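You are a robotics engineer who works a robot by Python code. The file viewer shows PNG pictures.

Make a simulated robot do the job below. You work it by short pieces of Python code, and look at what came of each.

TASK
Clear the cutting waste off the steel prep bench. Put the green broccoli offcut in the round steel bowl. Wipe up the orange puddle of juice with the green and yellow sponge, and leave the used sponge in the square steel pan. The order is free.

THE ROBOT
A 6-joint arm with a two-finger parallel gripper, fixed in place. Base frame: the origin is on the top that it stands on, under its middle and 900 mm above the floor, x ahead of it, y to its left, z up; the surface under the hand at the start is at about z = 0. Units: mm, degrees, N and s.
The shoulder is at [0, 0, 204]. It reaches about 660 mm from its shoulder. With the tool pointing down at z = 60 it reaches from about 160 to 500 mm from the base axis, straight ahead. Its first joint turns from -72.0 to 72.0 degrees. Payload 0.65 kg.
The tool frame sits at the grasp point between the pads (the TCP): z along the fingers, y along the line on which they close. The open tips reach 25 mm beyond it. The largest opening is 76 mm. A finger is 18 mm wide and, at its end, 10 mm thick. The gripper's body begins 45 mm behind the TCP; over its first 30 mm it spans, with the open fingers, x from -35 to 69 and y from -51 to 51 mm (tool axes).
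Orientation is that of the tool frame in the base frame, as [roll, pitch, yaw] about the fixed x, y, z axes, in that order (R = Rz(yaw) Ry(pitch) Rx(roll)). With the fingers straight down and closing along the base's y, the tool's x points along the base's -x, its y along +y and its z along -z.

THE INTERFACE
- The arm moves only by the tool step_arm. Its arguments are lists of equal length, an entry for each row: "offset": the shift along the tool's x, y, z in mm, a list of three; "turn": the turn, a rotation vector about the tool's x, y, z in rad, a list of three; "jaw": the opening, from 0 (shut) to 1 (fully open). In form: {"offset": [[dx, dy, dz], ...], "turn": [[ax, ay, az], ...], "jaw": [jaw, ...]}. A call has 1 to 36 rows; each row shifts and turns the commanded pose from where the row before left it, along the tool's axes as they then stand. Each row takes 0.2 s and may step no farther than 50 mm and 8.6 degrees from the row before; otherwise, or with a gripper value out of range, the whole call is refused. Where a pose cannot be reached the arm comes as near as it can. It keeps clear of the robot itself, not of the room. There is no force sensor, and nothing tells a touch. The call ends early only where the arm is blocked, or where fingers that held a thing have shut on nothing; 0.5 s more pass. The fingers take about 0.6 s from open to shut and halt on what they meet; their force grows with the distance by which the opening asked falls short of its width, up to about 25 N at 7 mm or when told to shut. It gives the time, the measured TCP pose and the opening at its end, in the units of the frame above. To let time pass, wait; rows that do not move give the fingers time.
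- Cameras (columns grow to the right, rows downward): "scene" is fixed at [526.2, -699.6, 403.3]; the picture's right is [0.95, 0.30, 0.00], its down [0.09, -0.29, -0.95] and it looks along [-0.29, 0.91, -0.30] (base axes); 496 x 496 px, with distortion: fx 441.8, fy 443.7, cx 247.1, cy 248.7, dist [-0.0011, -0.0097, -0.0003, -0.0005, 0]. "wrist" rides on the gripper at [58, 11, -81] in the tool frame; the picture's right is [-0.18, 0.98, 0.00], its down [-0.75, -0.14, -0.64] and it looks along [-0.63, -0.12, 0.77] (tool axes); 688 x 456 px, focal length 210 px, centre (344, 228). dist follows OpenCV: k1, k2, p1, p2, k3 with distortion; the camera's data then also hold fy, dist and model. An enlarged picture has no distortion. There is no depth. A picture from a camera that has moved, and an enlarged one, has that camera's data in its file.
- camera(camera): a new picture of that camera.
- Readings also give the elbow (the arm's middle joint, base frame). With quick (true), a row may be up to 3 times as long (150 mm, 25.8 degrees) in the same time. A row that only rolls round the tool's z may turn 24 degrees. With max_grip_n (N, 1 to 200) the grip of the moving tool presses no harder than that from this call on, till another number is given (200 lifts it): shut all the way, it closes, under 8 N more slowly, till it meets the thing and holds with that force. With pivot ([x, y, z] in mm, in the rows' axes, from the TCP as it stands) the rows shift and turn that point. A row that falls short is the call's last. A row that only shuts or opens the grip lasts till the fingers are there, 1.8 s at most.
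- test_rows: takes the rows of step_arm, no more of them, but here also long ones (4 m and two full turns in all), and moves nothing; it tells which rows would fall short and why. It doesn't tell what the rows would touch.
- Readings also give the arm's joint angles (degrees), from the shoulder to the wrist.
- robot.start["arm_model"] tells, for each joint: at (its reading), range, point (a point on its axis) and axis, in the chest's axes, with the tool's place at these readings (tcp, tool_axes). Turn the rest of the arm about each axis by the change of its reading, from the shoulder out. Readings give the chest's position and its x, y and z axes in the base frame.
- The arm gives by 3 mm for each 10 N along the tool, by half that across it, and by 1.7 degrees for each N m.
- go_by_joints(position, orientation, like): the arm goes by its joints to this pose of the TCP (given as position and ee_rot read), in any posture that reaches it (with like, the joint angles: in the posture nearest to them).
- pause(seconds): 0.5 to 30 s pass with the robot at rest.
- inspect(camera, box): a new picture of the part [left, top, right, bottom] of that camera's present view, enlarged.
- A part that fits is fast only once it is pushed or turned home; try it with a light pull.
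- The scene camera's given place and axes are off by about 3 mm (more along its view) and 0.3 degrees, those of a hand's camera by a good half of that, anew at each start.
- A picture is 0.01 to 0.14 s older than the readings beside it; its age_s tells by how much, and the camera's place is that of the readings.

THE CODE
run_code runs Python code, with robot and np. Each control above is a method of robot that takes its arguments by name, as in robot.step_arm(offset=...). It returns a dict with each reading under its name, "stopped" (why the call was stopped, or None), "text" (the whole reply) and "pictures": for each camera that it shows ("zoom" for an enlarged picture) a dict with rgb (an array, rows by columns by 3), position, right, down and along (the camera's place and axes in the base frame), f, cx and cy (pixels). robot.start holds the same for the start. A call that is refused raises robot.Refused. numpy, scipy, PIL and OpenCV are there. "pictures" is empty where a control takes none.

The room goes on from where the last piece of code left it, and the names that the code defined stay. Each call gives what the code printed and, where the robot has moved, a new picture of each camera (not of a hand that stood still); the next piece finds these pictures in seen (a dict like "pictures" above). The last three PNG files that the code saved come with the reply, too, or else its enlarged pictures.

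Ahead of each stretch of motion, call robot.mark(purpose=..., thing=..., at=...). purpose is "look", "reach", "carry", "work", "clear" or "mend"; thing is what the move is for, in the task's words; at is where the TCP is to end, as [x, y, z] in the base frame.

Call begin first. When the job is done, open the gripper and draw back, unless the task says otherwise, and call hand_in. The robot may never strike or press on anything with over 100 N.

Request:
begin()

```text
The code runs in /workdir/runs/start0.
t: 0.0
position: [232.4, -152.9, 290.3]
ee_rot: [-179.9, 0.1, -180.0]
finger_gap: 76.0
joint angles: [33.5, -4.4, 0.0, 74.5, 0.0, 89.8, -33.5]
elbow: [-11.9, 6.6, 401.8]
chest position: [-0.3, -0.2, 204.4]
chest axes: [[1.0, 0.0, 0.0], [0.0, 1.0, 0.0], [0.0, 0.0, 1.0]]
at 0 s; pictures: scene, wrist
```

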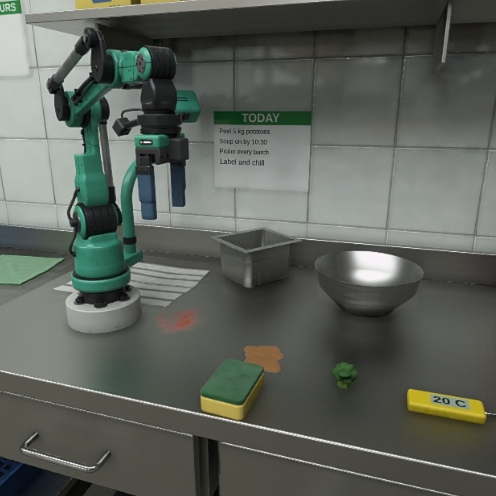

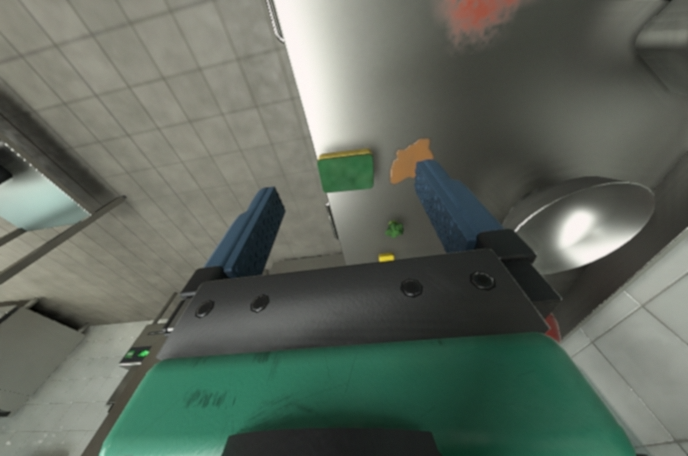

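```python
from PIL import Image
s=robot.start
print(s.keys())
for k,v in s.items():
    if k!='pictures': print(k,v)
for c,p in s['pictures'].items():
    print(c,{k:v for k,v in p.items() if k!='rgb'})
Z={}
for n,b in dict(a=[180,320,310,450],b=[310,340,380,410],c=[200,200,440,340]).items():
    r=robot.inspect(camera='scene',box=b)
    Z[n]=r['pictures']['zoom']
    print({k:v for k,v in Z[n].items() if k!='rgb'},Z[n]['rgb'].shape)
```

```text
dict_keys(['stopped', 'text', 't', 'position', 'ee_rot', 'finger_gap', 'joint angles', 'elbow', 'chest position', 'chest axes', 'pictures', 'arm_model'])
stopped None
text t: 0.0
position: [232.4, -152.9, 290.3]
ee_rot: [-179.9, 0.1, -180.0]
finger_gap: 76.0
joint angles: [33.5, -4.4, 0.0, 74.5, 0.0, 89.8, -33.5]
elbow: [-11.9, 6.6, 401.8]
chest position: [-0.3, -0.2, 204.4]
chest axes: [[1.0, 0.0, 0.0], [0.0, 1.0, 0.0], [0.0, 0.0, 1.0]]
t 0.0
position [232.4, -152.9, 290.3]
ee_rot [-179.9, 0.1, -180.0]
finger_gap 76.0
joint angles [33.5, -4.4, 0.0, 74.5, 0.0, 89.8, -33.5]
elbow [-11.9, 6.6, 401.8]
chest position [-0.3, -0.2, 204.4]
chest axes [[1.0, 0.0, 0.0], [0.0, 1.0, 0.0], [0.0, 0.0, 1.0]]
arm_model {'at': [33.46, -4.4, 0.0, 74.47, -0.01, 89.81, -33.46], 'range': [[-69.0, 69.0], [-52.0, 84.0], [0.0, 0.0], [28.0, 167.0], [-164.0, 164.0], [-115.0, 115.0], [-172.0, 172.0]], 'point': [[0.0, 0.0, -104.0], [0.0, 0.0, 0.0], [-3.8, 2.5, 59.8], [-12.8, 8.5, 199.4], [148.0, -97.8, 253.0], [231.4, -152.9, 253.0], [231.5, -153.1, 194.0]], 'axis': [[0.0, 0.0, -1.0], [0.0, 0.0, 0.0], [0.0, 0.0, 0.0], [0.0, 0.0, 0.0], [0.8342, -0.5514, 0.0], [0.5514, 0.8342, -0.0003], [0.0026, -0.002, -1.0]], 'slides': [False, False, False, False, False, False, False], 'tcp': [231.8, -153.3, 87.0], 'tool_axes': [[-1.0, 0.0001, -0.0026], [0.0, 1.0, -0.002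], [0.0026, -0.002, -1.0]]}
scene {'position': array([ 526.2, -699.6,  403.3]), 'right': array([0.9536, 0.3011, 0.    ]), 'down': array([ 0.0903, -0.286 , -0.954 ]), 'along': array([-0.2872,  0.9097, -0.2999]), 'f': 441.8, 'cx': 247.1, 'cy': 248.7, 'fy': 443.7, 'dist': array([-0.0011, -0.0097, -0.0003, -0.0005,  0.    ]), 'model': 'radial', 'age_s': 0.112}
wrist {'position': array([ 172.9, -143.6,  372.4]), 'right': array([ 0.1833,  0.9831, -0.0031]), 'down': array([ 0.7509, -0.1379,  0.6458]), 'along': array([ 0.6344, -0.1206, -0.7635]), 'f': 209.9, 'cx': 344.0, 'cy': 228.0, 'age_s': 0.093}
{'position': array([ 526.2, -699.6,  403.3]), 'right': array([0.9536, 0.3011, 0.    ]), 'down': array([ 0.0903, -0.286 , -0.954 ]), 'along': array([-0.2872,  0.9097, -0.2999]), 'f': 1683.5, 'cx': 255.7, 'cy': -269.7, 'age_s': 0.112} (496, 496, 3)
{'position': array([ 526.2, -699.6,  403.3]), 'right': array([0.9536, 0.3011, 0.    ]), 'down': array([ 0.0903, -0.286 , -0.954 ]), 'along': array([-0.2872,  0.9097, -0.2999]), 'f': 3121.9, 'cx': -445.0, 'cy': -641.6, 'age_s': 0.112} (496, 496, 3)
{'position': array([ 526.2, -699.6,  403.3]), 'right': array([0.9536, 0.3011, 0.    ]), 'down': array([ 0.0903, -0.286 , -0.954 ]), 'along': array([-0.2872,  0.9097, -0.2999]), 'f': 911.8, 'cx': 97.1, 'cy': 203.9, 'age_s': 0.112} (496, 496, 3)
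at 0 s; pictures: 002_zoom.png, 003_zoom.png, 004_zoom.png
```

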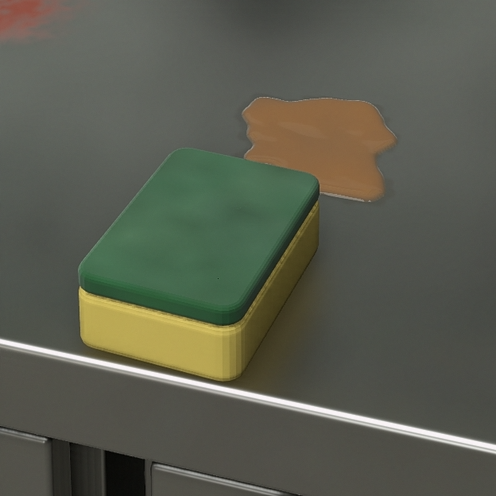

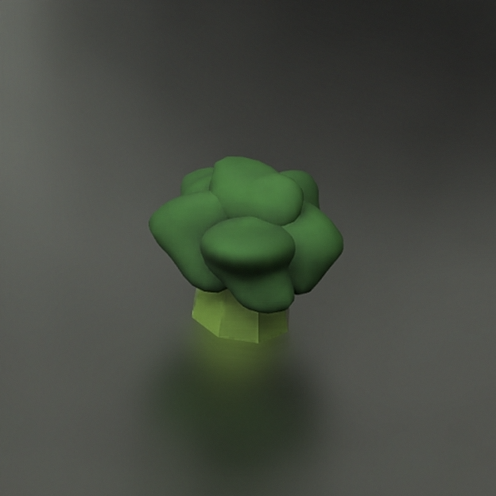

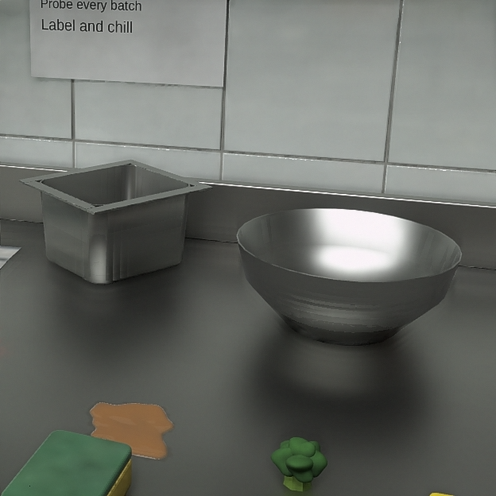

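```python
def zoom(cam,b,name=None):
    r=robot.inspect(camera=cam,box=b); p=r['pictures']['zoom']
    if name: Z[name]=p
    return p
def ray(p,u,v):
    d=p['along']+p['right']*(u-p['cx'])/p['f']+p['down']*(v-p['cy'])/p.get('fy',p['f'])
    return np.array(p['position'],float),d/np.linalg.norm(d)
def onz(p,u,v,z=0):
    o,d=ray(p,u,v); return o+d*(z-o[2])/d[2]
def proj(p,X):
    d=np.array(X,float)-p['position']; a=d@p['along']
    return np.array([p['cx']+p['f']*(d@p['right'])/a,p['cy']+p.get('fy',p['f'])*(d@p['down'])/a]).T
def tri(*obs):
    A=np.zeros((3,3));b=np.zeros(3);rs=[]
    for p,u,v in obs:
        o,d=ray(p,u,v);M=np.eye(3)-np.outer(d,d);A+=M;b+=M@o;rs.append((M,o))
    X=np.linalg.solve(A,b)
    return X.round(1),[round(float(np.linalg.norm(M@(X-o))),1) for M,o in rs]
np.set_printoptions(suppress=True,precision=2)
zoom('scene',[205,205,310,310],'pan')
zoom('wrist',[300,120,450,250],'w1')
zoom('wrist',[480,0,688,290],'w2')
for n in ['pan','w1','w2']: print(Z[n]['rgb'].shape,{k:v for k,v in Z[n].items() if k!='rgb'})
```

```text
(496, 496, 3) {'position': array([ 526.2, -699.6,  403.3]), 'right': array([0.95, 0.3 , 0.  ]), 'down': array([ 0.09, -0.29, -0.95]), 'along': array([-0.29,  0.91, -0.3 ]), 'f': 2085.3, 'cx': 198.8, 'cy': 206.6, 'age_s': 0.112}
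(456, 688, 3) {'position': array([ 172.9, -143.6,  372.4]), 'right': array([ 0.18,  0.98, -0.  ]), 'down': array([ 0.75, -0.14,  0.65]), 'along': array([ 0.63, -0.12, -0.76]), 'f': 736.1, 'cx': 235.3, 'cy': 378.8, 'age_s': 0.093}
(456, 688, 3) {'position': array([ 172.9, -143.6,  372.4]), 'right': array([ 0.18,  0.98, -0.  ]), 'down': array([ 0.75, -0.14,  0.65]), 'along': array([ 0.63, -0.12, -0.76]), 'f': 330.0, 'cx': 147.1, 'cy': 358.5, 'age_s': 0.093}
at 0 s; pictures: 005_zoom.png, 006_zoom.png, 007_zoom.png
```

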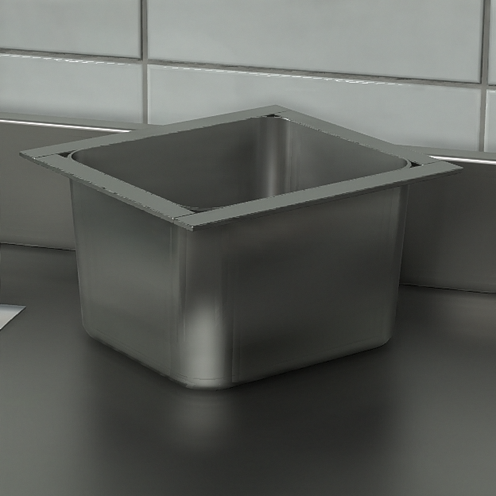

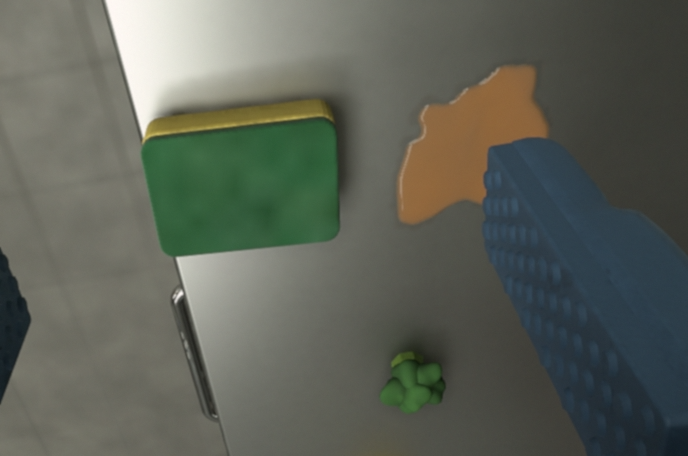

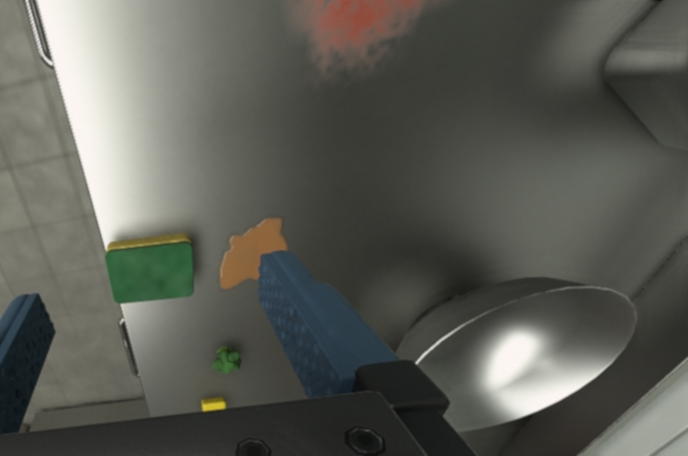

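```python
a,w1=Z['a'],Z['w1']
print('sponge')
for ua,uw in [((176,145),(335,118)),((323,174),(341,239)),((240,313),(162,257)),((75,275),(140,142))]:
    print(tri((a,*ua),(w1,*uw)), onz(a,*ua,30), onz(w1,*uw,30))
print('bottom',onz(a,78,344),onz(a,238,385),onz(a,319,245))
print('puddle')
for ua in [(243,112),(256,97),(300,99),(330,97),(368,100),(385,120),(397,140),(378,157),(385,190),(375,202),(322,194),(246,155)]:
    print(ua,onz(a,*ua))
print('puddle w')
for uw in [(405,224),(398,180),(410,143),(425,106),(450,101),(500,66),(535,66),(548,130),(470,201)]:
    print(uw,onz(w1,*uw))
print('broc')
b=Z['b']
print(tri((b,250,178),(w1,410,387)), onz(b,241,322),onz(b,194,314),onz(b,288,330),onz(b,240,342))
print('pan')
p=Z['pan']
for u in [(82,328),(205,392),(392,340)]: print(onz(p,*u))
for z in [70,80,90,100]:
    print(z,[onz(p,*u,z)[:2] for u in [(19,153),(192,226),(463,167),(277,105)]])
import cv2
def top(p,x0,x1,y0,y1,z=0,s=3):
    xs=np.arange(x0,x1,1/s);ys=np.arange(y1,y0,-1/s)
    X,Y=np.meshgrid(xs,ys);P=np.stack([X,Y,np.full_like(X,z)],-1).reshape(-1,3)
    uv=proj(p,P).astype(np.float32).reshape(*X.shape,2)
    im=cv2.remap(np.ascontiguousarray(p['rgb']),uv[...,0].copy(),uv[...,1].copy(),cv2.INTER_LINEAR)
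    for x in range(int(np.ceil(x0/50)*50),x1,50):
        cv2.line(im,(int((x-x0)*s),0),(int((x-x0)*s),im.shape[0]),(255,255,255),1);cv2.putText(im,str(x),(int((x-x0)*s)+2,12),0,.4,(0,255,255))
    for y in range(int(np.ceil(y0/50)*50),y1,50):
        cv2.line(im,(0,int((y1-y)*s)),(im.shape[1],int((y1-y)*s)),(255,255,255),1);cv2.putText(im,str(y),(2,int((y1-y)*s)-2),0,.4,(0,255,255))
    return im
Image.fromarray(np.hstack([top(a,220,400,-300,-30),top(w1,220,400,-300,-30)])).save('t.png')
Image.fromarray(top(s['pictures']['scene'],-100,650,-320,400,s=1.2)).save('t2.png')
```

```text
sponge
(array([ 309.1, -122.3,   28.9]), [0.1, 0.1]) [ 309.78 -123.85   30.  ] [ 308.51 -122.42   30.  ]
(array([ 373.4, -125.5,   29.3]), [0.0, 0.0]) [ 373.67 -126.54   30.  ] [ 372.99 -125.54   30.  ]
(array([ 368.1, -220.4,   28.8]), [1.0, 1.0]) [ 369.3  -220.96   30.  ] [ 366.48 -220.61   30.  ]
(array([ 303.9, -215.7,   28. ]), [0.1, 0.1]) [ 305.17 -218.17   30.  ] [ 303.08 -215.38   30.  ]
bottom [ 305.18 -217.85    0.  ] [ 368.64 -221.51    0.  ] [ 373.67 -131.31    0.  ]
puddle
(243, 112) [312.19 -41.3    0.  ]
(256, 97) [313.82 -26.41   0.  ]
(300, 99) [334.13 -21.94   0.  ]
(330, 97) [347.11 -15.9    0.  ]
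(368, 100) [364.88 -13.2    0.  ]
(385, 120) [376.68 -28.42   0.  ]
(397, 140) [385.83 -43.66   0.  ]
(378, 157) [380.99 -60.01   0.  ]
(385, 190) [389.97 -84.48   0.  ]
(375, 202) [388.03 -94.58   0.  ]
(322, 194) [365.09 -95.52   0.  ]
(246, 155) [324.83 -76.03   0.  ]
puddle w
(405, 224) [387.54 -87.72   0.  ]
(398, 180) [360.22 -90.46   0.  ]
(410, 143) [340.62 -83.43   0.  ]
(425, 106) [322.56 -75.38   0.  ]
(450, 101) [322.31 -63.    -0.  ]
(500, 66) [309.53 -39.12   0.  ]
(535, 66) [312.64 -22.38   0.  ]
(548, 130) [346.57 -13.43   0.  ]
(470, 201) [379.83 -52.1   -0.  ]
broc
(array([489.2, -91.1,  28.5]), [3.7, 3.7]) [492.42 -97.33   0.  ] [482.34 -97.43   0.  ] [502.41 -97.23   0.  ] [ 492.95 -104.76    0.  ]
pan
[145.69 294.57   0.  ]
[236.52 228.32   0.  ]
[310.46 327.62   0.  ]
70 [array([ 76.27, 378.92]), array([213.74, 278.42]), array([327.37, 427.96]), array([189.72, 530.03])]
80 [array([ 89.77, 346.56]), array([223.11, 249.08]), array([333.34, 394.13]), array([199.81, 493.13])]
90 [array([103.27, 314.2 ]), array([232.49, 219.73]), array([339.3, 360.3]), array([209.91, 456.24])]
100 [array([116.77, 281.84]), array([241.86, 190.39]), array([345.27, 326.47]), array([220.  , 419.35])]
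at 0 s; pictures: t.png, t2.png
```

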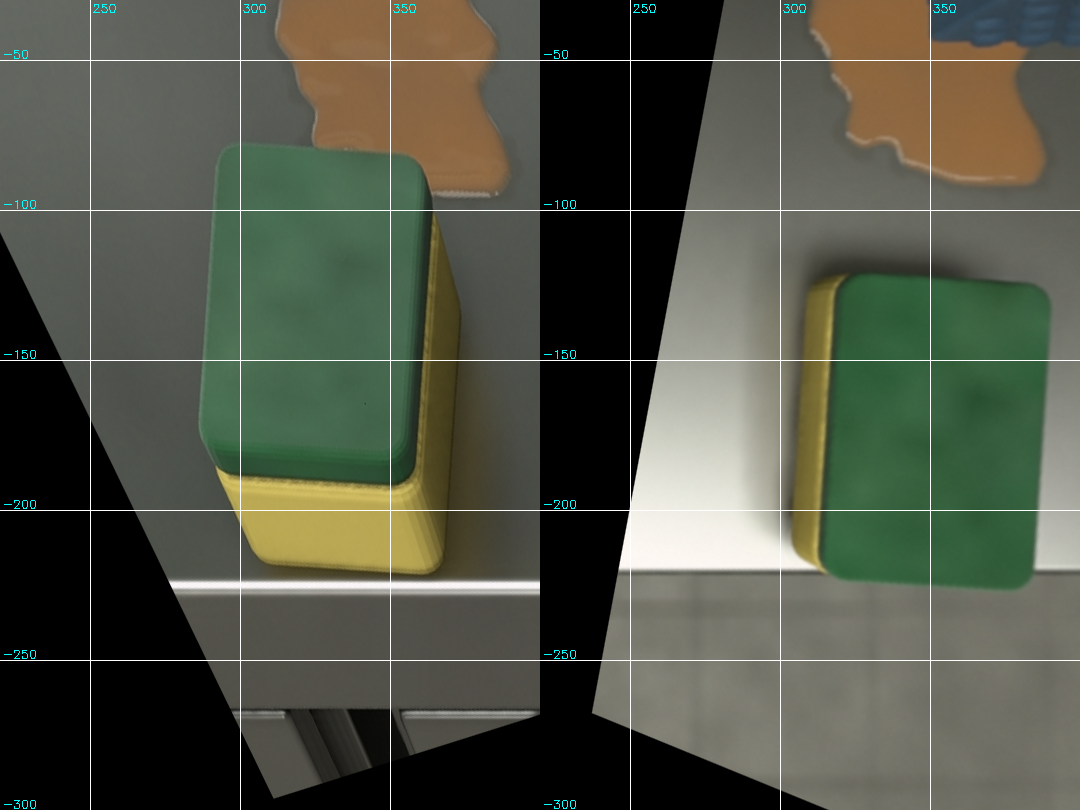

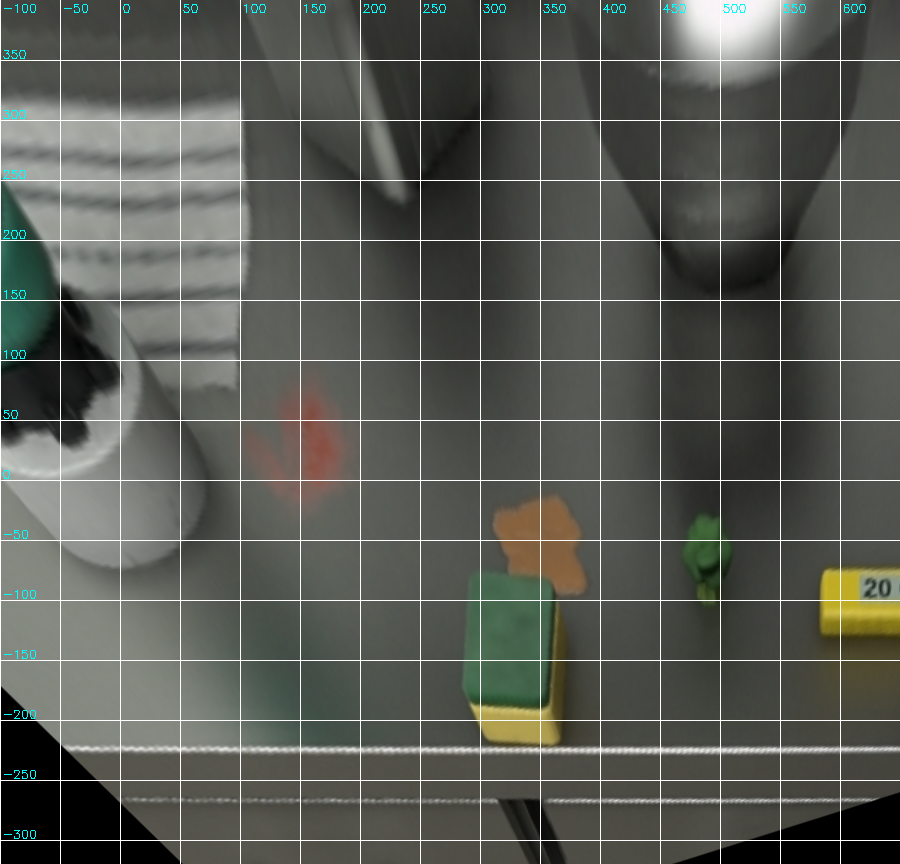

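```python
from scipy.optimize import least_squares
from scipy.spatial.transform import Rotation as Rot, Slerp
c,w2=Z['c'],Z['w2']
obs=[(c,237,237),(c,462,254),(c,340,209),(c,350,283),(c,280,270),(c,420,279),(c,280,212),(c,410,221),(w2,636,318),(w2,570,286),(w2,500,303),(w2,450,333),(w2,420,357),(w2,600,375),(w2,540,412),(w2,610,290)]
def res(x): return [np.linalg.norm(onz(p,u,v,x[2])[:2]-x[:2])-x[3] for p,u,v in obs]
r=least_squares(res,[490,210,70,100]);print(r.x,np.round(r.fun,1))
zoom('scene',[100,70,260,230],'g')
zoom('wrist',[378,214,412,244],'wb');
```

```text
[506.89 219.64  85.25 112.64] [ 0.7 -3.6 -1.1  1.9  3.8 -3.8 -1.3 -4.5 -1.1 -0.9  2.  -1.6 -0.1  4.2
  8.  -2.6]
at 0 s; pictures: 008_zoom.png, 009_zoom.png
```

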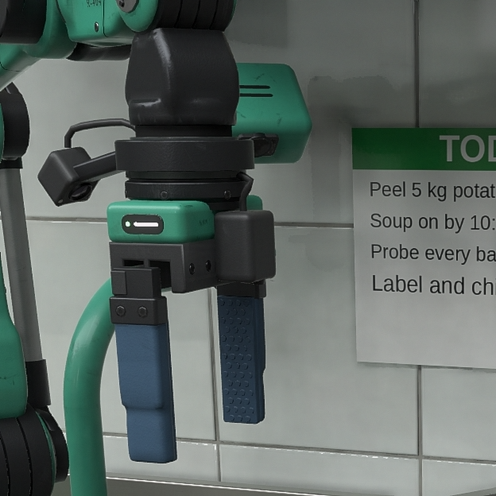

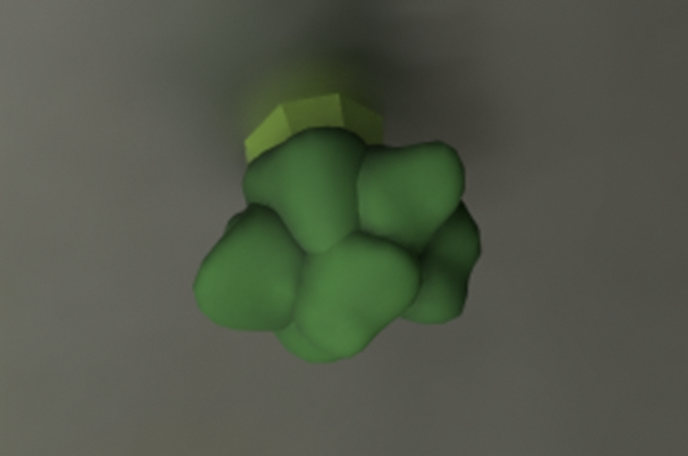

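```python
wb,g=Z['wb'],Z['g']
print('stalk',[onz(wb,*u) for u in [(245,143),(282,104),(338,93),(383,120)]])
print('top',tri((b,252,180),(wb,355,295)))
for z in [22]:
    print([onz(wb,*u,z) for u in [(194,285),(480,250),(325,127),(325,362)]],[onz(b,*u,z) for u in [(149,225),(343,243)]])
# camera body extent in tool frame (plane y=-143)
for u in [(38,180),(60,205),(85,198),(55,150),(80,147)]:
    o,d=ray(g,*u);X=o+d*(-148-o[1])/d[1];print(u,'tool x',232-X[0],'tool z',290.5-X[2])
def Rtool(az,lean=0,lean_az=0):
    x=np.array([np.cos(np.radians(az)),np.sin(np.radians(az)),0]);z=np.array([0,0,-1.]);R=np.column_stack([x,np.cross(z,x),z])
    r=np.array([np.cos(np.radians(lean_az)),np.sin(np.radians(lean_az)),0])
    return Rot.from_rotvec(np.cross(z,r)*np.radians(lean)).as_matrix()@R
def pose(r): return np.array(r['position'],float),Rot.from_euler('xyz',r['ee_rot'],degrees=True).as_matrix()
cmd=list(pose(s)); cmd_jaw=[1.0]
def rows(poses,start=None):
    p,R=start if start is not None else cmd
    O=[];T=[]
    for q,Q in poses:
        O.append((R.T@(np.array(q)-p)).tolist());T.append(Rot.from_matrix(R.T@Q).as_rotvec().tolist());p,R=np.array(q,float),Q
    return O,T
def test(poses):
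    O,T=rows(poses);r=robot.test_rows(offset=O,turn=T,jaw=[cmd_jaw[0]]*len(O));print(r['text'])
Rb=Rtool(183,12,-10.7);Pb=np.array([488,-93,31.])
Rw=Rtool(262,20,23);Pw=np.array([494,211,45.])
test([(Pb-70*Rb[:,2],Rb),(Pb,Rb),([475,-70,130],Rb),([480,200,150],Rw),(Pw,Rw)])
```

```text
stalk [array([ 487.18, -100.14,    0.  ]), array([480.67, -94.38,   0.  ]), array([480.08, -86.15,   0.  ]), array([486.46, -79.71,   0.  ])]
top (array([492.1, -89.7,  30.7]), [0.2, 0.2])
[array([ 494.24, -111.36,   22.  ]), array([494.9 , -70.16,  22.  ]), array([467.73, -91.52,  22.  ]), array([513.25, -92.99,  22.  ])] [array([ 471.72, -100.29,   22.  ]), array([512.21, -94.66,  22.  ])]
(38, 180) tool x 77.06960723131732 tool z -87.93582976572134
(60, 205) tool x 66.76975749577082 tool z -77.18996037232591
(85, 198) tool x 53.61886351392138 tool z -80.44739714858844
(55, 150) tool x 66.9592687081572 tool z -100.94500845027181
(80, 147) tool x 54.11616173122326 tool z -102.28954574402655
every row is in reach
at 0 s; pictures: scene, wrist
```

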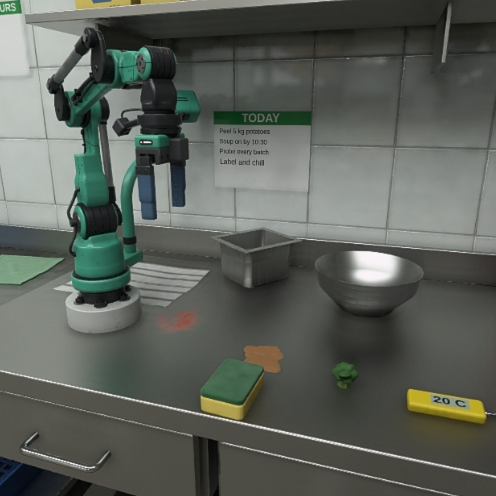

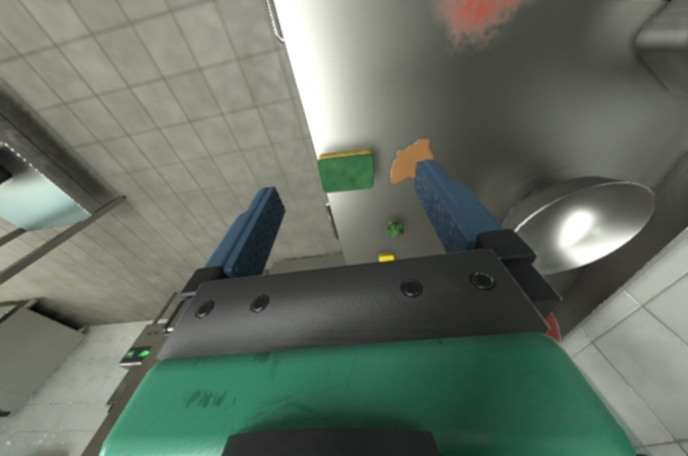

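```python
from scipy.interpolate import PchipInterpolator
def path(wps,v=40,w=7.5,start=None,ramp=2.0):
    """smooth path through waypoints; v mm and w deg per row at most"""
    W=[start if start is not None else tuple(cmd)]+list(wps)
    P=np.array([np.array(x[0],float) for x in W]);Rs=Rot.from_matrix([x[1] for x in W])
    seg=[max(np.linalg.norm(P[i+1]-P[i])/v,np.degrees((Rs[i].inv()*Rs[i+1]).magnitude())/w,1e-3) for i in range(len(W)-1)]
    t=np.r_[0,np.cumsum(seg)];f=PchipInterpolator(t,P);sl=Slerp(t,Rs)
    tt=np.linspace(0,t[-1],2000);pp=f(tt);rr=sl(tt)
    cost=np.r_[0,np.cumsum(np.maximum(np.linalg.norm(np.diff(pp,axis=0),axis=1)/v,np.degrees((rr[:-1].inv()*rr[1:]).magnitude())/w))]
    n=1
    while True:
        k=np.arange(n);sp=np.minimum(1,np.minimum(k+.7,n-k-.3)/(ramp+.5))
        if sp.sum()>=cost[-1]:break
        n+=1
    u=np.clip(np.interp(np.cumsum(sp)/sp.sum()*cost[-1],cost,tt),0,t[-1])
    return [(f(x),sl(x).as_matrix()) for x in u]
last=[None]
def run(poses,jaw=None,**kw):
    O,T=rows(poses)
    if jaw is None: jaw=cmd_jaw[0]
    J=[float(j) for j in (jaw if np.ndim(jaw) else [jaw]*len(O))]
    r=robot.step_arm(offset=O,turn=T,jaw=J,**kw)
    cmd[0],cmd[1]=np.array(poses[-1][0],float),poses[-1][1];cmd_jaw[0]=J[-1]
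    p,R=pose(r);print(len(O),'rows;',r['text']);print('stopped',r['stopped'],'err',p-cmd[0],np.degrees(Rot.from_matrix(R@cmd[1].T).as_rotvec()))
    last[0]=r;return r
Pb=np.array([489,-90.7,31.]);pre=Pb-55*Rb[:,2]
robot.mark(purpose='reach',thing='green broccoli offcut',at=Pb.tolist())
r=run(path([(Pb-110*Rb[:,2]+[-12,-3,0],Rb),(pre,Rb)]))
zoom('wrist',[270,130,430,280],'wb2');
```

```text
11 rows; t: 2.6
position: [477.7, -88.7, 85.6]
ee_rot: [-177.4, 11.5, -176.6]
finger_gap: 76.0
joint angles: [10.7, 55.3, 0.0, 110.6, 0.2, 78.1, -13.8]
elbow: [162.6, -28.1, 317.7]
joints allow a turn about the tool's z of: [180.0, -150.0]
chest position: [-0.3, -0.2, 204.4]
chest axes: [[1.0, 0.0, 0.0], [0.0, 1.0, 0.0], [0.0, 0.0, 1.0]]
stopped None err [-0.06 -0.12  0.8 ] [0.27 0.17 0.16]
at 3 s; pictures: scene, wrist, 013_zoom.png
```

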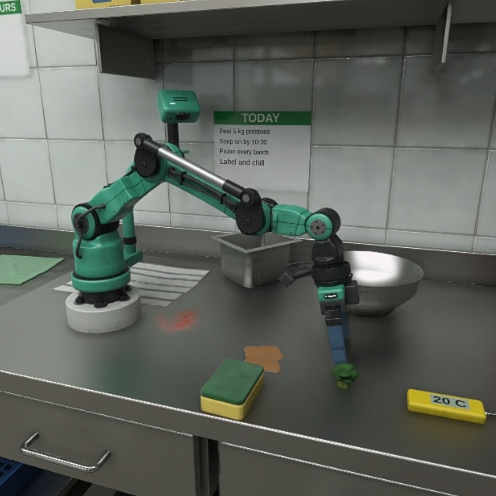

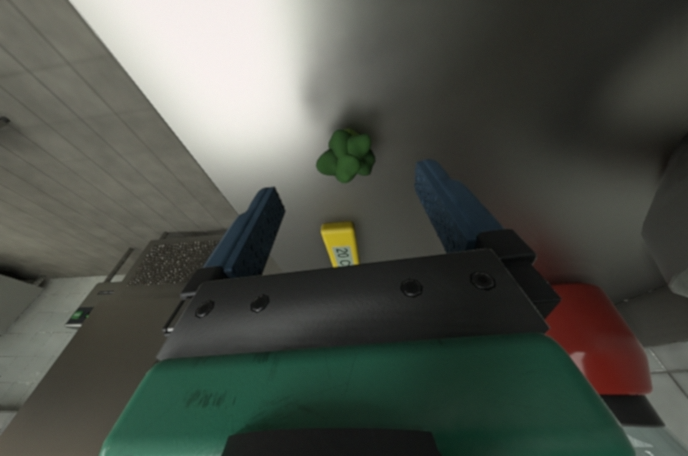

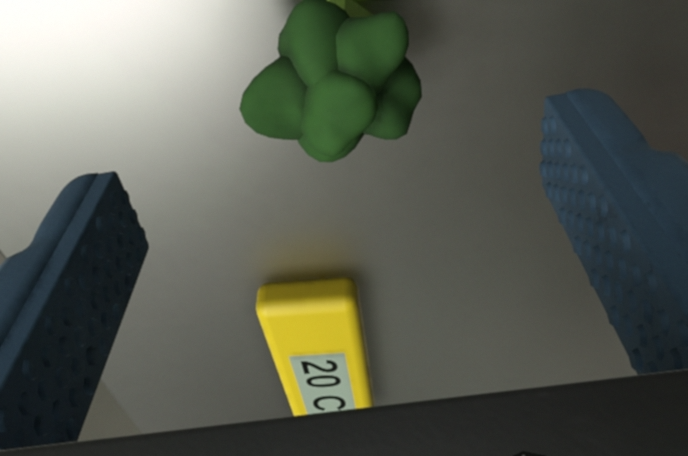

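```python
q=Z['wb2']
print(tri((q,240,106),(wb,194,285)),tri((q,340,112),(b,252,175)))
print([onz(q,*u,23) for u in [(240,106),(421,92),(405,25),(330,161),(310,0),(402,136)]])
zoom('wrist',[300,110,400,200],'wb3')
Image.fromarray(top(Z['wb3'],450,530,-130,-50,z=23,s=7)).save('t.png')
```

```text
(array([ 489.2, -111.3,   26. ]), [1.1, 1.1]) (array([491. , -87.4,  29.7]), [1.0, 1.0])
[array([ 490.01, -111.32,   23.  ]), array([491.58, -69.16,  23.  ]), array([474.93, -72.24,  23.  ]), array([508.95, -92.43,  23.  ]), array([467.13, -91.21,  23.  ]), array([503.43, -73.96,  23.  ])]
at 3 s; pictures: t.png
```

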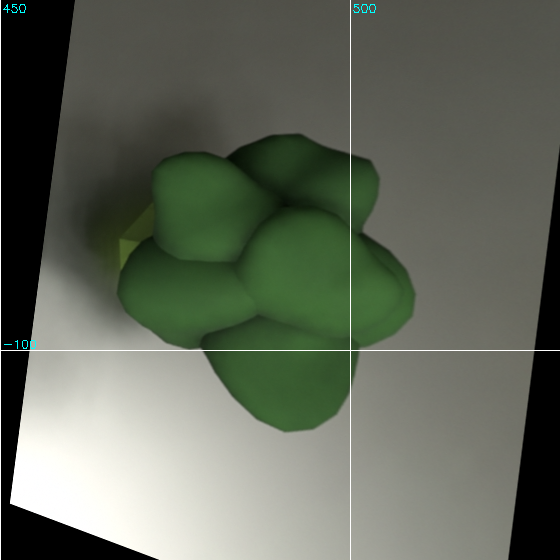

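```python
Pb=np.array([488.7,-90.1,32.])
robot.mark(purpose='reach',thing='green broccoli offcut',at=Pb.tolist())
ps=path([(Pb,Rb)],v=25)
r=run(ps+[(Pb,Rb)],jaw=[1]*len(ps)+[0],max_grip_n=10)
zoom('scene',[295,315,395,415]);
```

```text
6 rows; t: 6.7
position: [487.5, -90.3, 32.7]
ee_rot: [-177.0, 11.7, -176.5]
finger_gap: 37.0
joint angles: [10.4, 66.3, 0.0, 116.6, -0.3, 77.9, -13.6]
elbow: [178.8, -33.8, 284.0]
joints allow a turn about the tool's z of: [180.0, -150.0]
chest position: [-0.3, -0.2, 204.4]
chest axes: [[1.0, 0.0, 0.0], [0.0, 1.0, 0.0], [0.0, 0.0, 1.0]]
stopped None err [-1.2 -0.2  0.7] [-0.11 -0.05  0.18]
at 7 s; pictures: scene, wrist, 017_zoom.png
```

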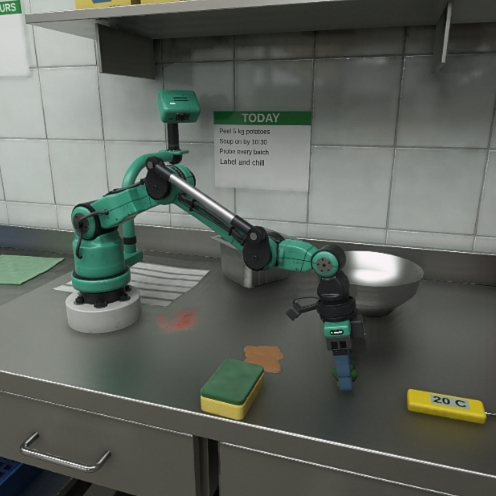

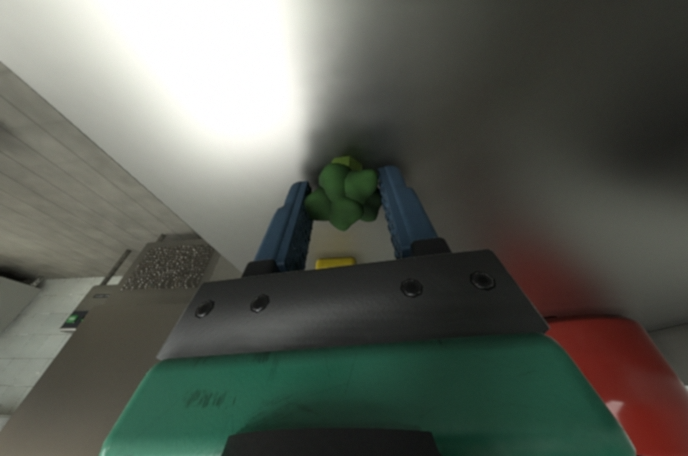

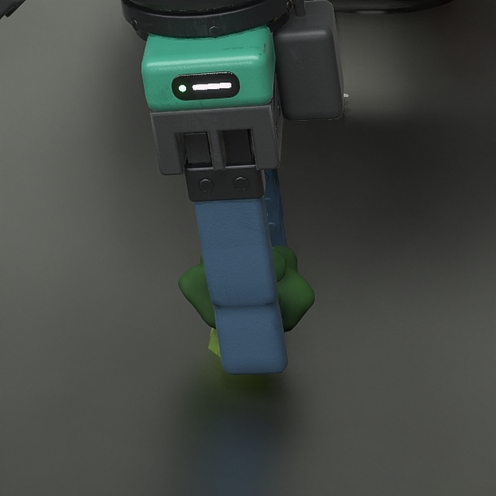

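```python
def mix(A,B,t): return Slerp([0,1],Rot.from_matrix([A,B]))(t).as_matrix()
robot.mark(purpose='carry',thing='green broccoli offcut',at=Pw.tolist())
ps=path([([480,-80,95],mix(Rb,Rw,.05)),([478,40,160],mix(Rb,Rw,.5)),([480,165,155],mix(Rb,Rw,.92)),([484,205,125],Rw)])
r=run(ps)
zoom('scene',[290,185,450,345],'bw');
```

```text
15 rows; t: 10.2
position: [482.7, 204.0, 125.3]
ee_rot: [-162.5, 10.1, -96.4]
finger_gap: 37.0
joint angles: [-23.0, 58.0, 0.0, 98.3, -0.1, 69.9, -59.0]
elbow: [155.2, 65.4, 310.7]
joints allow a turn about the tool's z of: [230.0, -110.0]
chest position: [-0.3, -0.2, 204.4]
chest axes: [[1.0, 0.0, 0.0], [0.0, 1.0, 0.0], [0.0, 0.0, 1.0]]
stopped None err [-1.3 -1.   0.3] [-0.06 -0.16  0.02]
at 10 s; pictures: scene, wrist, 020_zoom.png
```

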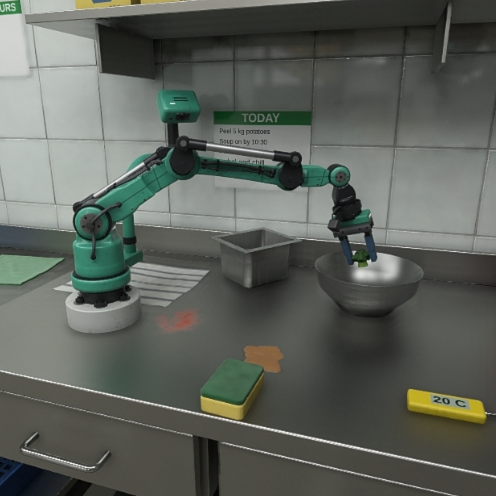

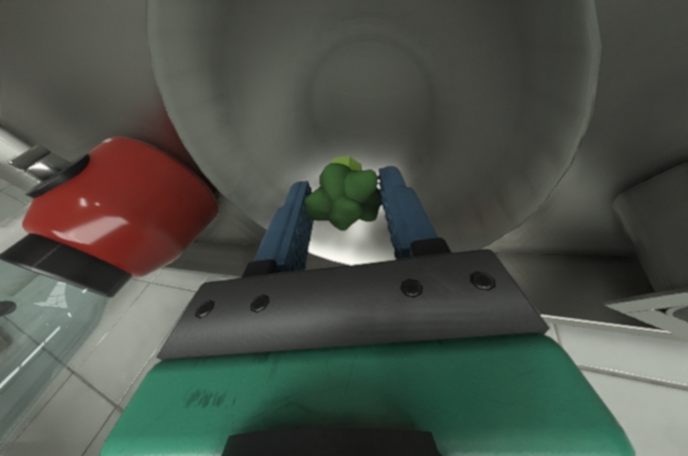

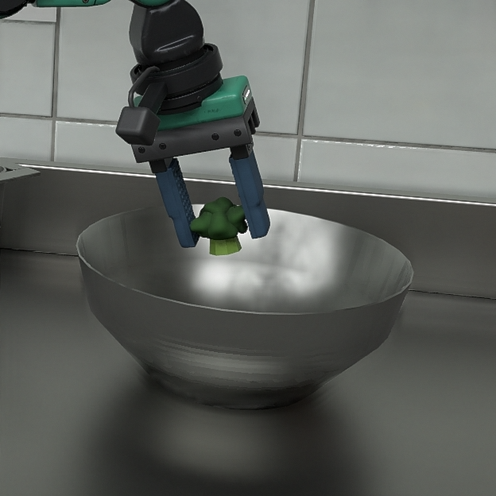

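```python
w=seen['wrist'];bw=Z['bw'];Z['w_bowl']=w
obs=[(bw,77,247),(bw,413,274),(bw,250,313),(bw,150,296),(bw,350,308),(bw,340,224),(bw,130,211),(w,148,30),(w,165,120),(w,215,192),(w,601,50),(w,580,145),(w,540,207),(w,490,245)]
r=least_squares(res,[490,210,70,100]);print(r.x,np.round(r.fun,1))
print([onz(w,*u,4) for u in [(310,90),(434,90),(372,33),(372,140)]])
print('pan corner',tri((w,607,306),(Z['pan'],463,167)))
zoom('wrist',[560,150,688,360],'wp');
```

```text
[502.91 213.24  88.32 111.07] [-2.5  0.6 -0.2 -0.1 -1.6 -3.1 -4.1 -3.   1.9  4.1  1.4  1.5  2.4  2.7]
[array([539.99, 180.49,   4.  ]), array([445.32, 205.78,   4.  ]), array([481.28, 161.8 ,   4.  ]), array([499.64, 234.27,   4.  ])]
pan corner (array([344.7, 325.4, 102.3]), [2.0, 2.0])
at 10 s; pictures: 022_zoom.png
```

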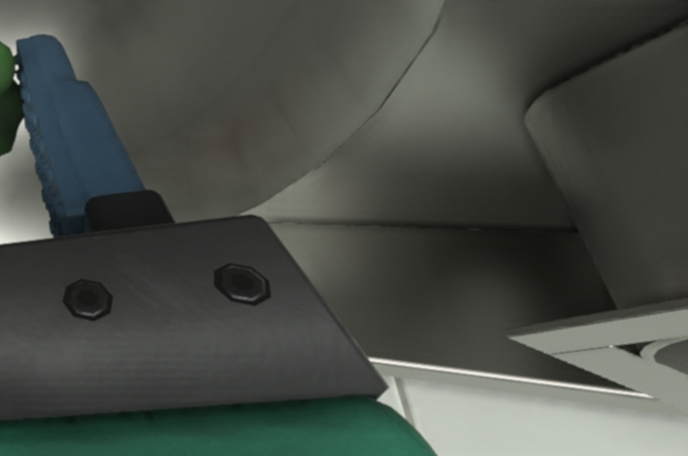

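```python
def enh(im,lo=30,hi=130): return np.clip((im.astype(float)-lo)*255/(hi-lo),0,255).astype(np.uint8)
Image.fromarray(np.hstack([enh(top(w,370,630,80,340,z=88,s=2)),enh(top(w,370,630,80,340,z=4,s=2)),top(bw,370,630,80,340,z=88,s=2)])).save('t.png')
```

```text
at 10 s; pictures: t.png
```

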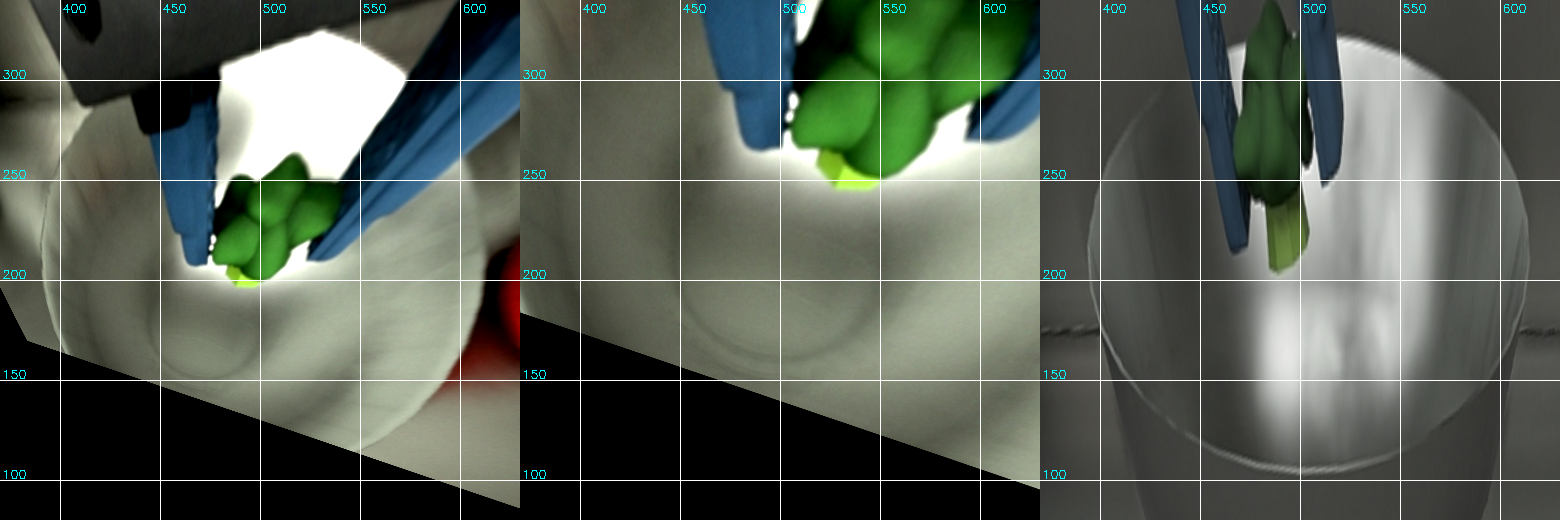

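```python
Pw=np.array([494,211,44.])
robot.mark(purpose='carry',thing='green broccoli offcut',at=Pw.tolist())
r=run(path([(Pw,Rw)],v=28))
if r['stopped'] is None:
    robot.mark(purpose='clear',thing='green broccoli offcut',at=Pw.tolist())
    r=run([(Pw,Rw)],jaw=0.76)
```

```text
6 rows; t: 11.8
position: [493.8, 209.8, 45.3]
ee_rot: [-162.7, 10.0, -96.6]
finger_gap: 37.0
joint angles: [-23.1, 72.0, 0.0, 108.9, -0.1, 69.9, -58.8]
elbow: [173.9, 77.8, 266.6]
joints allow a turn about the tool's z of: [230.0, -110.0]
chest position: [-0.3, -0.2, 204.4]
chest axes: [[1.0, 0.0, 0.0], [0.0, 1.0, 0.0], [0.0, 0.0, 1.0]]
stopped None err [-0.2 -1.2  1.3] [-0.14  0.04 -0.15]
1 rows; t: 12.6
position: [494.0, 209.9, 45.5]
ee_rot: [-162.7, 10.0, -96.6]
finger_gap: 57.8
joint angles: [-23.1, 72.1, 0.0, 108.8, -0.1, 69.9, -58.8]
elbow: [173.9, 77.8, 266.6]
joints allow a turn about the tool's z of: [230.0, -110.0]
chest position: [-0.3, -0.2, 204.4]
chest axes: [[1.0, 0.0, 0.0], [0.0, 1.0, 0.0], [0.0, 0.0, 1.0]]
stopped None err [ 0.  -1.1  1.5] [-0.14  0.04 -0.15]
at 13 s; pictures: scene, wrist
```

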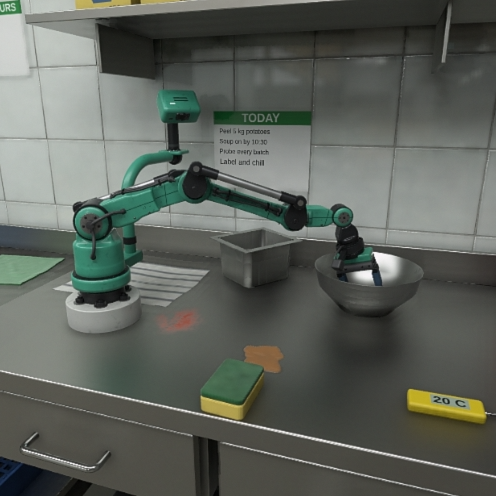

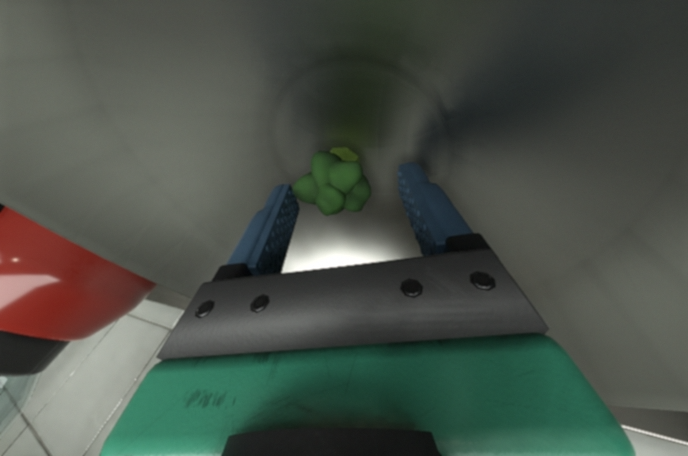

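```python
Rs=Rtool(266.7);Ps=np.array([338.6,-169.5,35.])
robot.mark(purpose='reach',thing='green and yellow sponge',at=Ps.tolist())
ps=path([([486,207,115],Rw),([465,150,160],mix(Rw,Rs,.2)),([420,30,158],mix(Rw,Rs,.55)),([348,-150,118],Rs),([338.6,-169.5,80],Rs)])
J=np.interp(np.arange(len(ps)),[3,7],[.76,1])
r=run(ps,jaw=J)
w=seen_w=robot.camera(camera='wrist')['pictures']['wrist']
q=zoom('wrist',[230,40,470,260],'ws')
Image.fromarray(top(q,280,400,-240,-100,z=29,s=5)).save('t.png')
Image.fromarray(zoom('scene',[170,290,310,430],'ss')['rgb']).save('t2.png')
```

```text
16 rows; t: 16.2
position: [339.3, -168.6, 81.6]
ee_rot: [-179.8, 0.1, -93.4]
finger_gap: 75.8
joint angles: [26.7, 35.9, 0.0, 126.4, 0.0, 89.9, -113.3]
elbow: [107.4, -51.6, 365.4]
joints allow a turn about the tool's z of: [280.0, -50.0]
chest position: [-0.3, -0.2, 204.4]
chest axes: [[1.0, 0.0, 0.0], [0.0, 1.0, 0.0], [0.0, 0.0, 1.0]]
stopped None err [0.7 0.9 1.6] [ 0.09 -0.21 -0.1 ]
at 16 s; pictures: scene, wrist, t.png, t2.png
```

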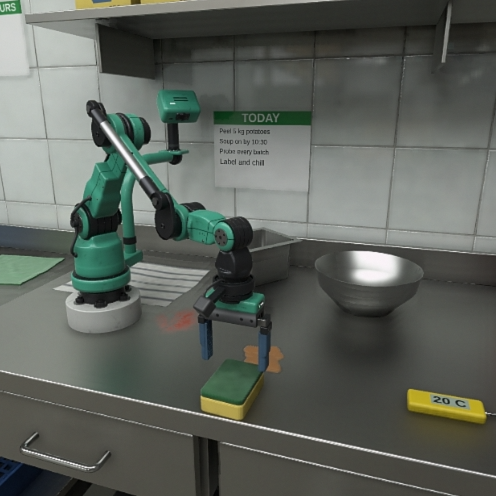

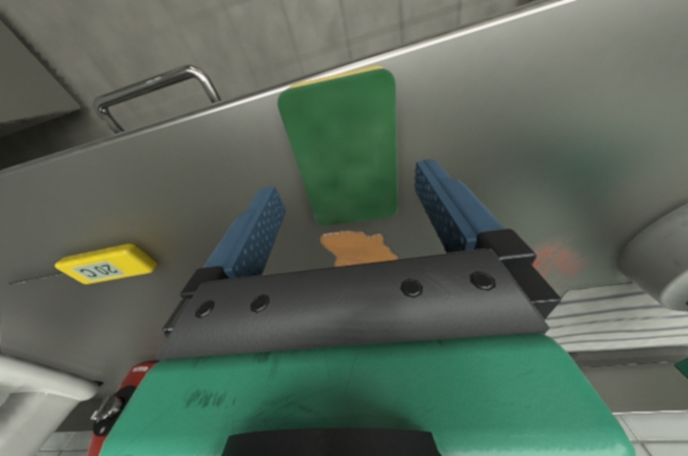

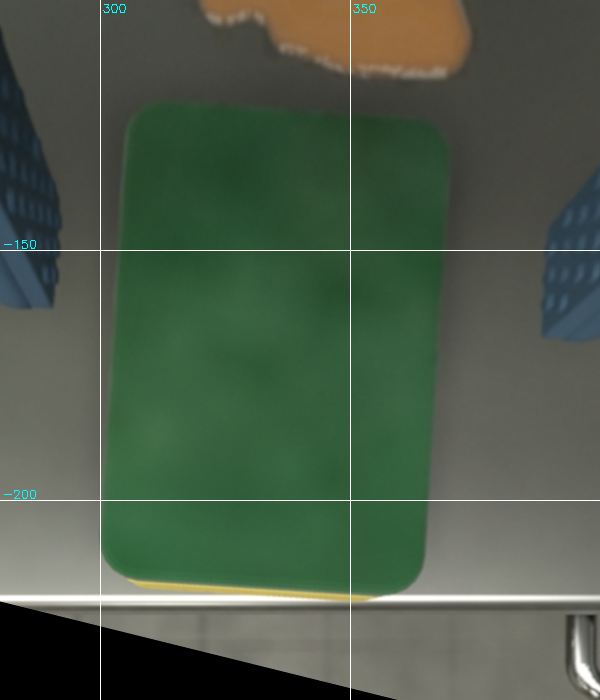

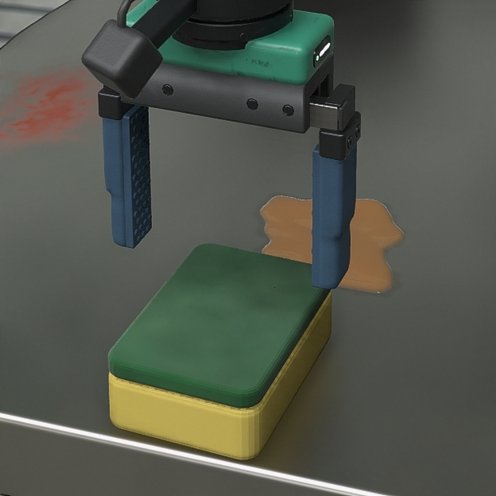

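```python
ss=Z['ss'];p,R=pose(last[0])
for sg in (1,-1):
    X=p+R@[9,38*sg,25];print(X,proj(ss,X),proj(seen['wrist'],X))
print(onz(ss,134,248,56.6),onz(ss,312,287,56.6))
print(onz(seen['wrist'],417,162,56.6),onz(seen['wrist'],274,186,56.6),seen['wrist']['position'])
```

```text
[ 300.92 -175.29   56.45] [134.87 244.13] [408.57 162.78]
[ 376.79 -179.8    56.72] [308.21 280.33] [271.05 186.62]
[ 301.84 -178.38   56.6 ] [ 379.5  -183.69   56.6 ]
[ 296.68 -174.74   56.6 ] [ 375.05 -179.7    56.6 ] [ 322.7 -226.4  162.1]
at 16 s; pictures: none, as the robot has not moved
```

```python
Ps=np.array([337.6,-169.8,33.5])
robot.mark(purpose='reach',thing='green and yellow sponge',at=Ps.tolist())
ps=path([(Ps,Rs)],v=22)
r=run(ps+[(Ps,Rs)],jaw=[1]*len(ps)+[0],max_grip_n=15)
zoom('scene',[170,300,310,440],'sg');
```

```text
6 rows; t: 20.0
position: [337.2, -169.8, 33.5]
ee_rot: [-179.8, 0.1, -93.4]
finger_gap: 36.6
joint angles: [26.8, 44.8, 0.0, 136.9, 0.0, 89.9, -113.4]
elbow: [125.2, -64.6, 344.3]
joints allow a turn about the tool's z of: [280.0, -50.0]
chest position: [-0.3, -0.2, 204.4]
chest axes: [[1.0, 0.0, 0.0], [0.0, 1.0, 0.0], [0.0, 0.0, 1.0]]
stopped None err [-0.4  0.   0. ] [ 0.09 -0.21 -0.1 ]
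at 20 s; pictures: scene, wrist, 032_zoom.png
```

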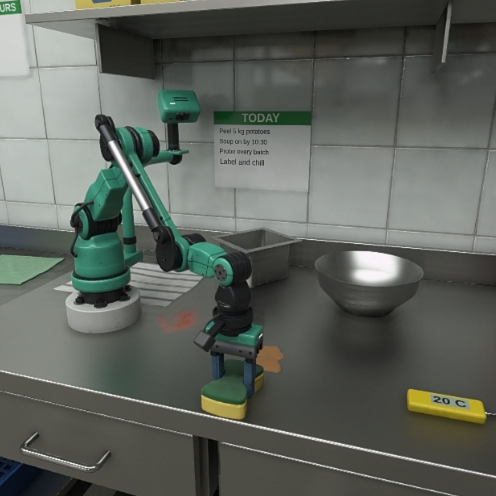

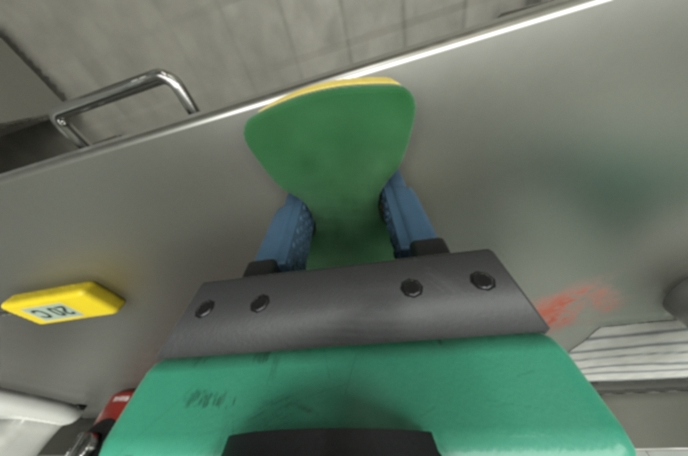

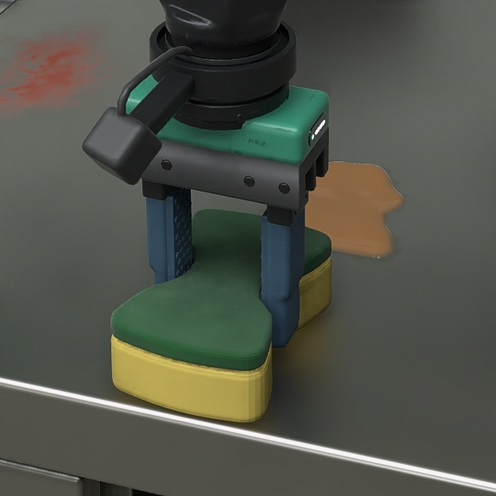

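```python
zw=30.0
A=np.array([270,-52,zw]);B=np.array([427,-52,zw])
robot.mark(purpose='carry',thing='green and yellow sponge',at=A.tolist())
ps=path([([328,-158,52],Rs),([274,-66,52],Rs),(A,Rs)],v=30)
r=run(ps,jaw=0.59)
if r['stopped'] is None and r['finger_gap']>40:
    robot.mark(purpose='work',thing='orange puddle of juice',at=B.tolist())
    r=run(path([(B,Rs)],v=13))
zoom('scene',[200,280,360,420],'s1');
```

```text
8 rows; t: 22.1
position: [270.5, -53.3, 31.2]
ee_rot: [-179.7, 0.0, -93.4]
finger_gap: 46.7
joint angles: [11.0, 27.9, 0.0, 156.3, -0.1, 89.8, -97.6]
elbow: [91.7, -18.9, 383.0]
joints allow a turn about the tool's z of: [270.0, -70.0]
chest position: [-0.3, -0.2, 204.4]
chest axes: [[1.0, 0.0, 0.0], [0.0, 1.0, 0.0], [0.0, 0.0, 1.0]]
stopped None err [ 0.5 -1.3  1.2] [-0.02 -0.3  -0.1 ]
15 rows; t: 25.6
position: [425.5, -51.8, 30.6]
ee_rot: [179.9, 0.0, -93.4]
finger_gap: 46.7
joint angles: [7.0, 56.6, 0.0, 125.7, 0.0, 90.1, -93.6]
elbow: [165.8, -18.4, 315.6]
joints allow a turn about the tool's z of: [260.0, -70.0]
chest position: [-0.3, -0.2, 204.4]
chest axes: [[1.0, 0.0, 0.0], [0.0, 1.0, 0.0], [0.0, 0.0, 1.0]]
stopped None err [-1.5  0.2  0.6] [ 0.01  0.1  -0.1 ]
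at 26 s; pictures: scene, wrist, 036_zoom.png
```

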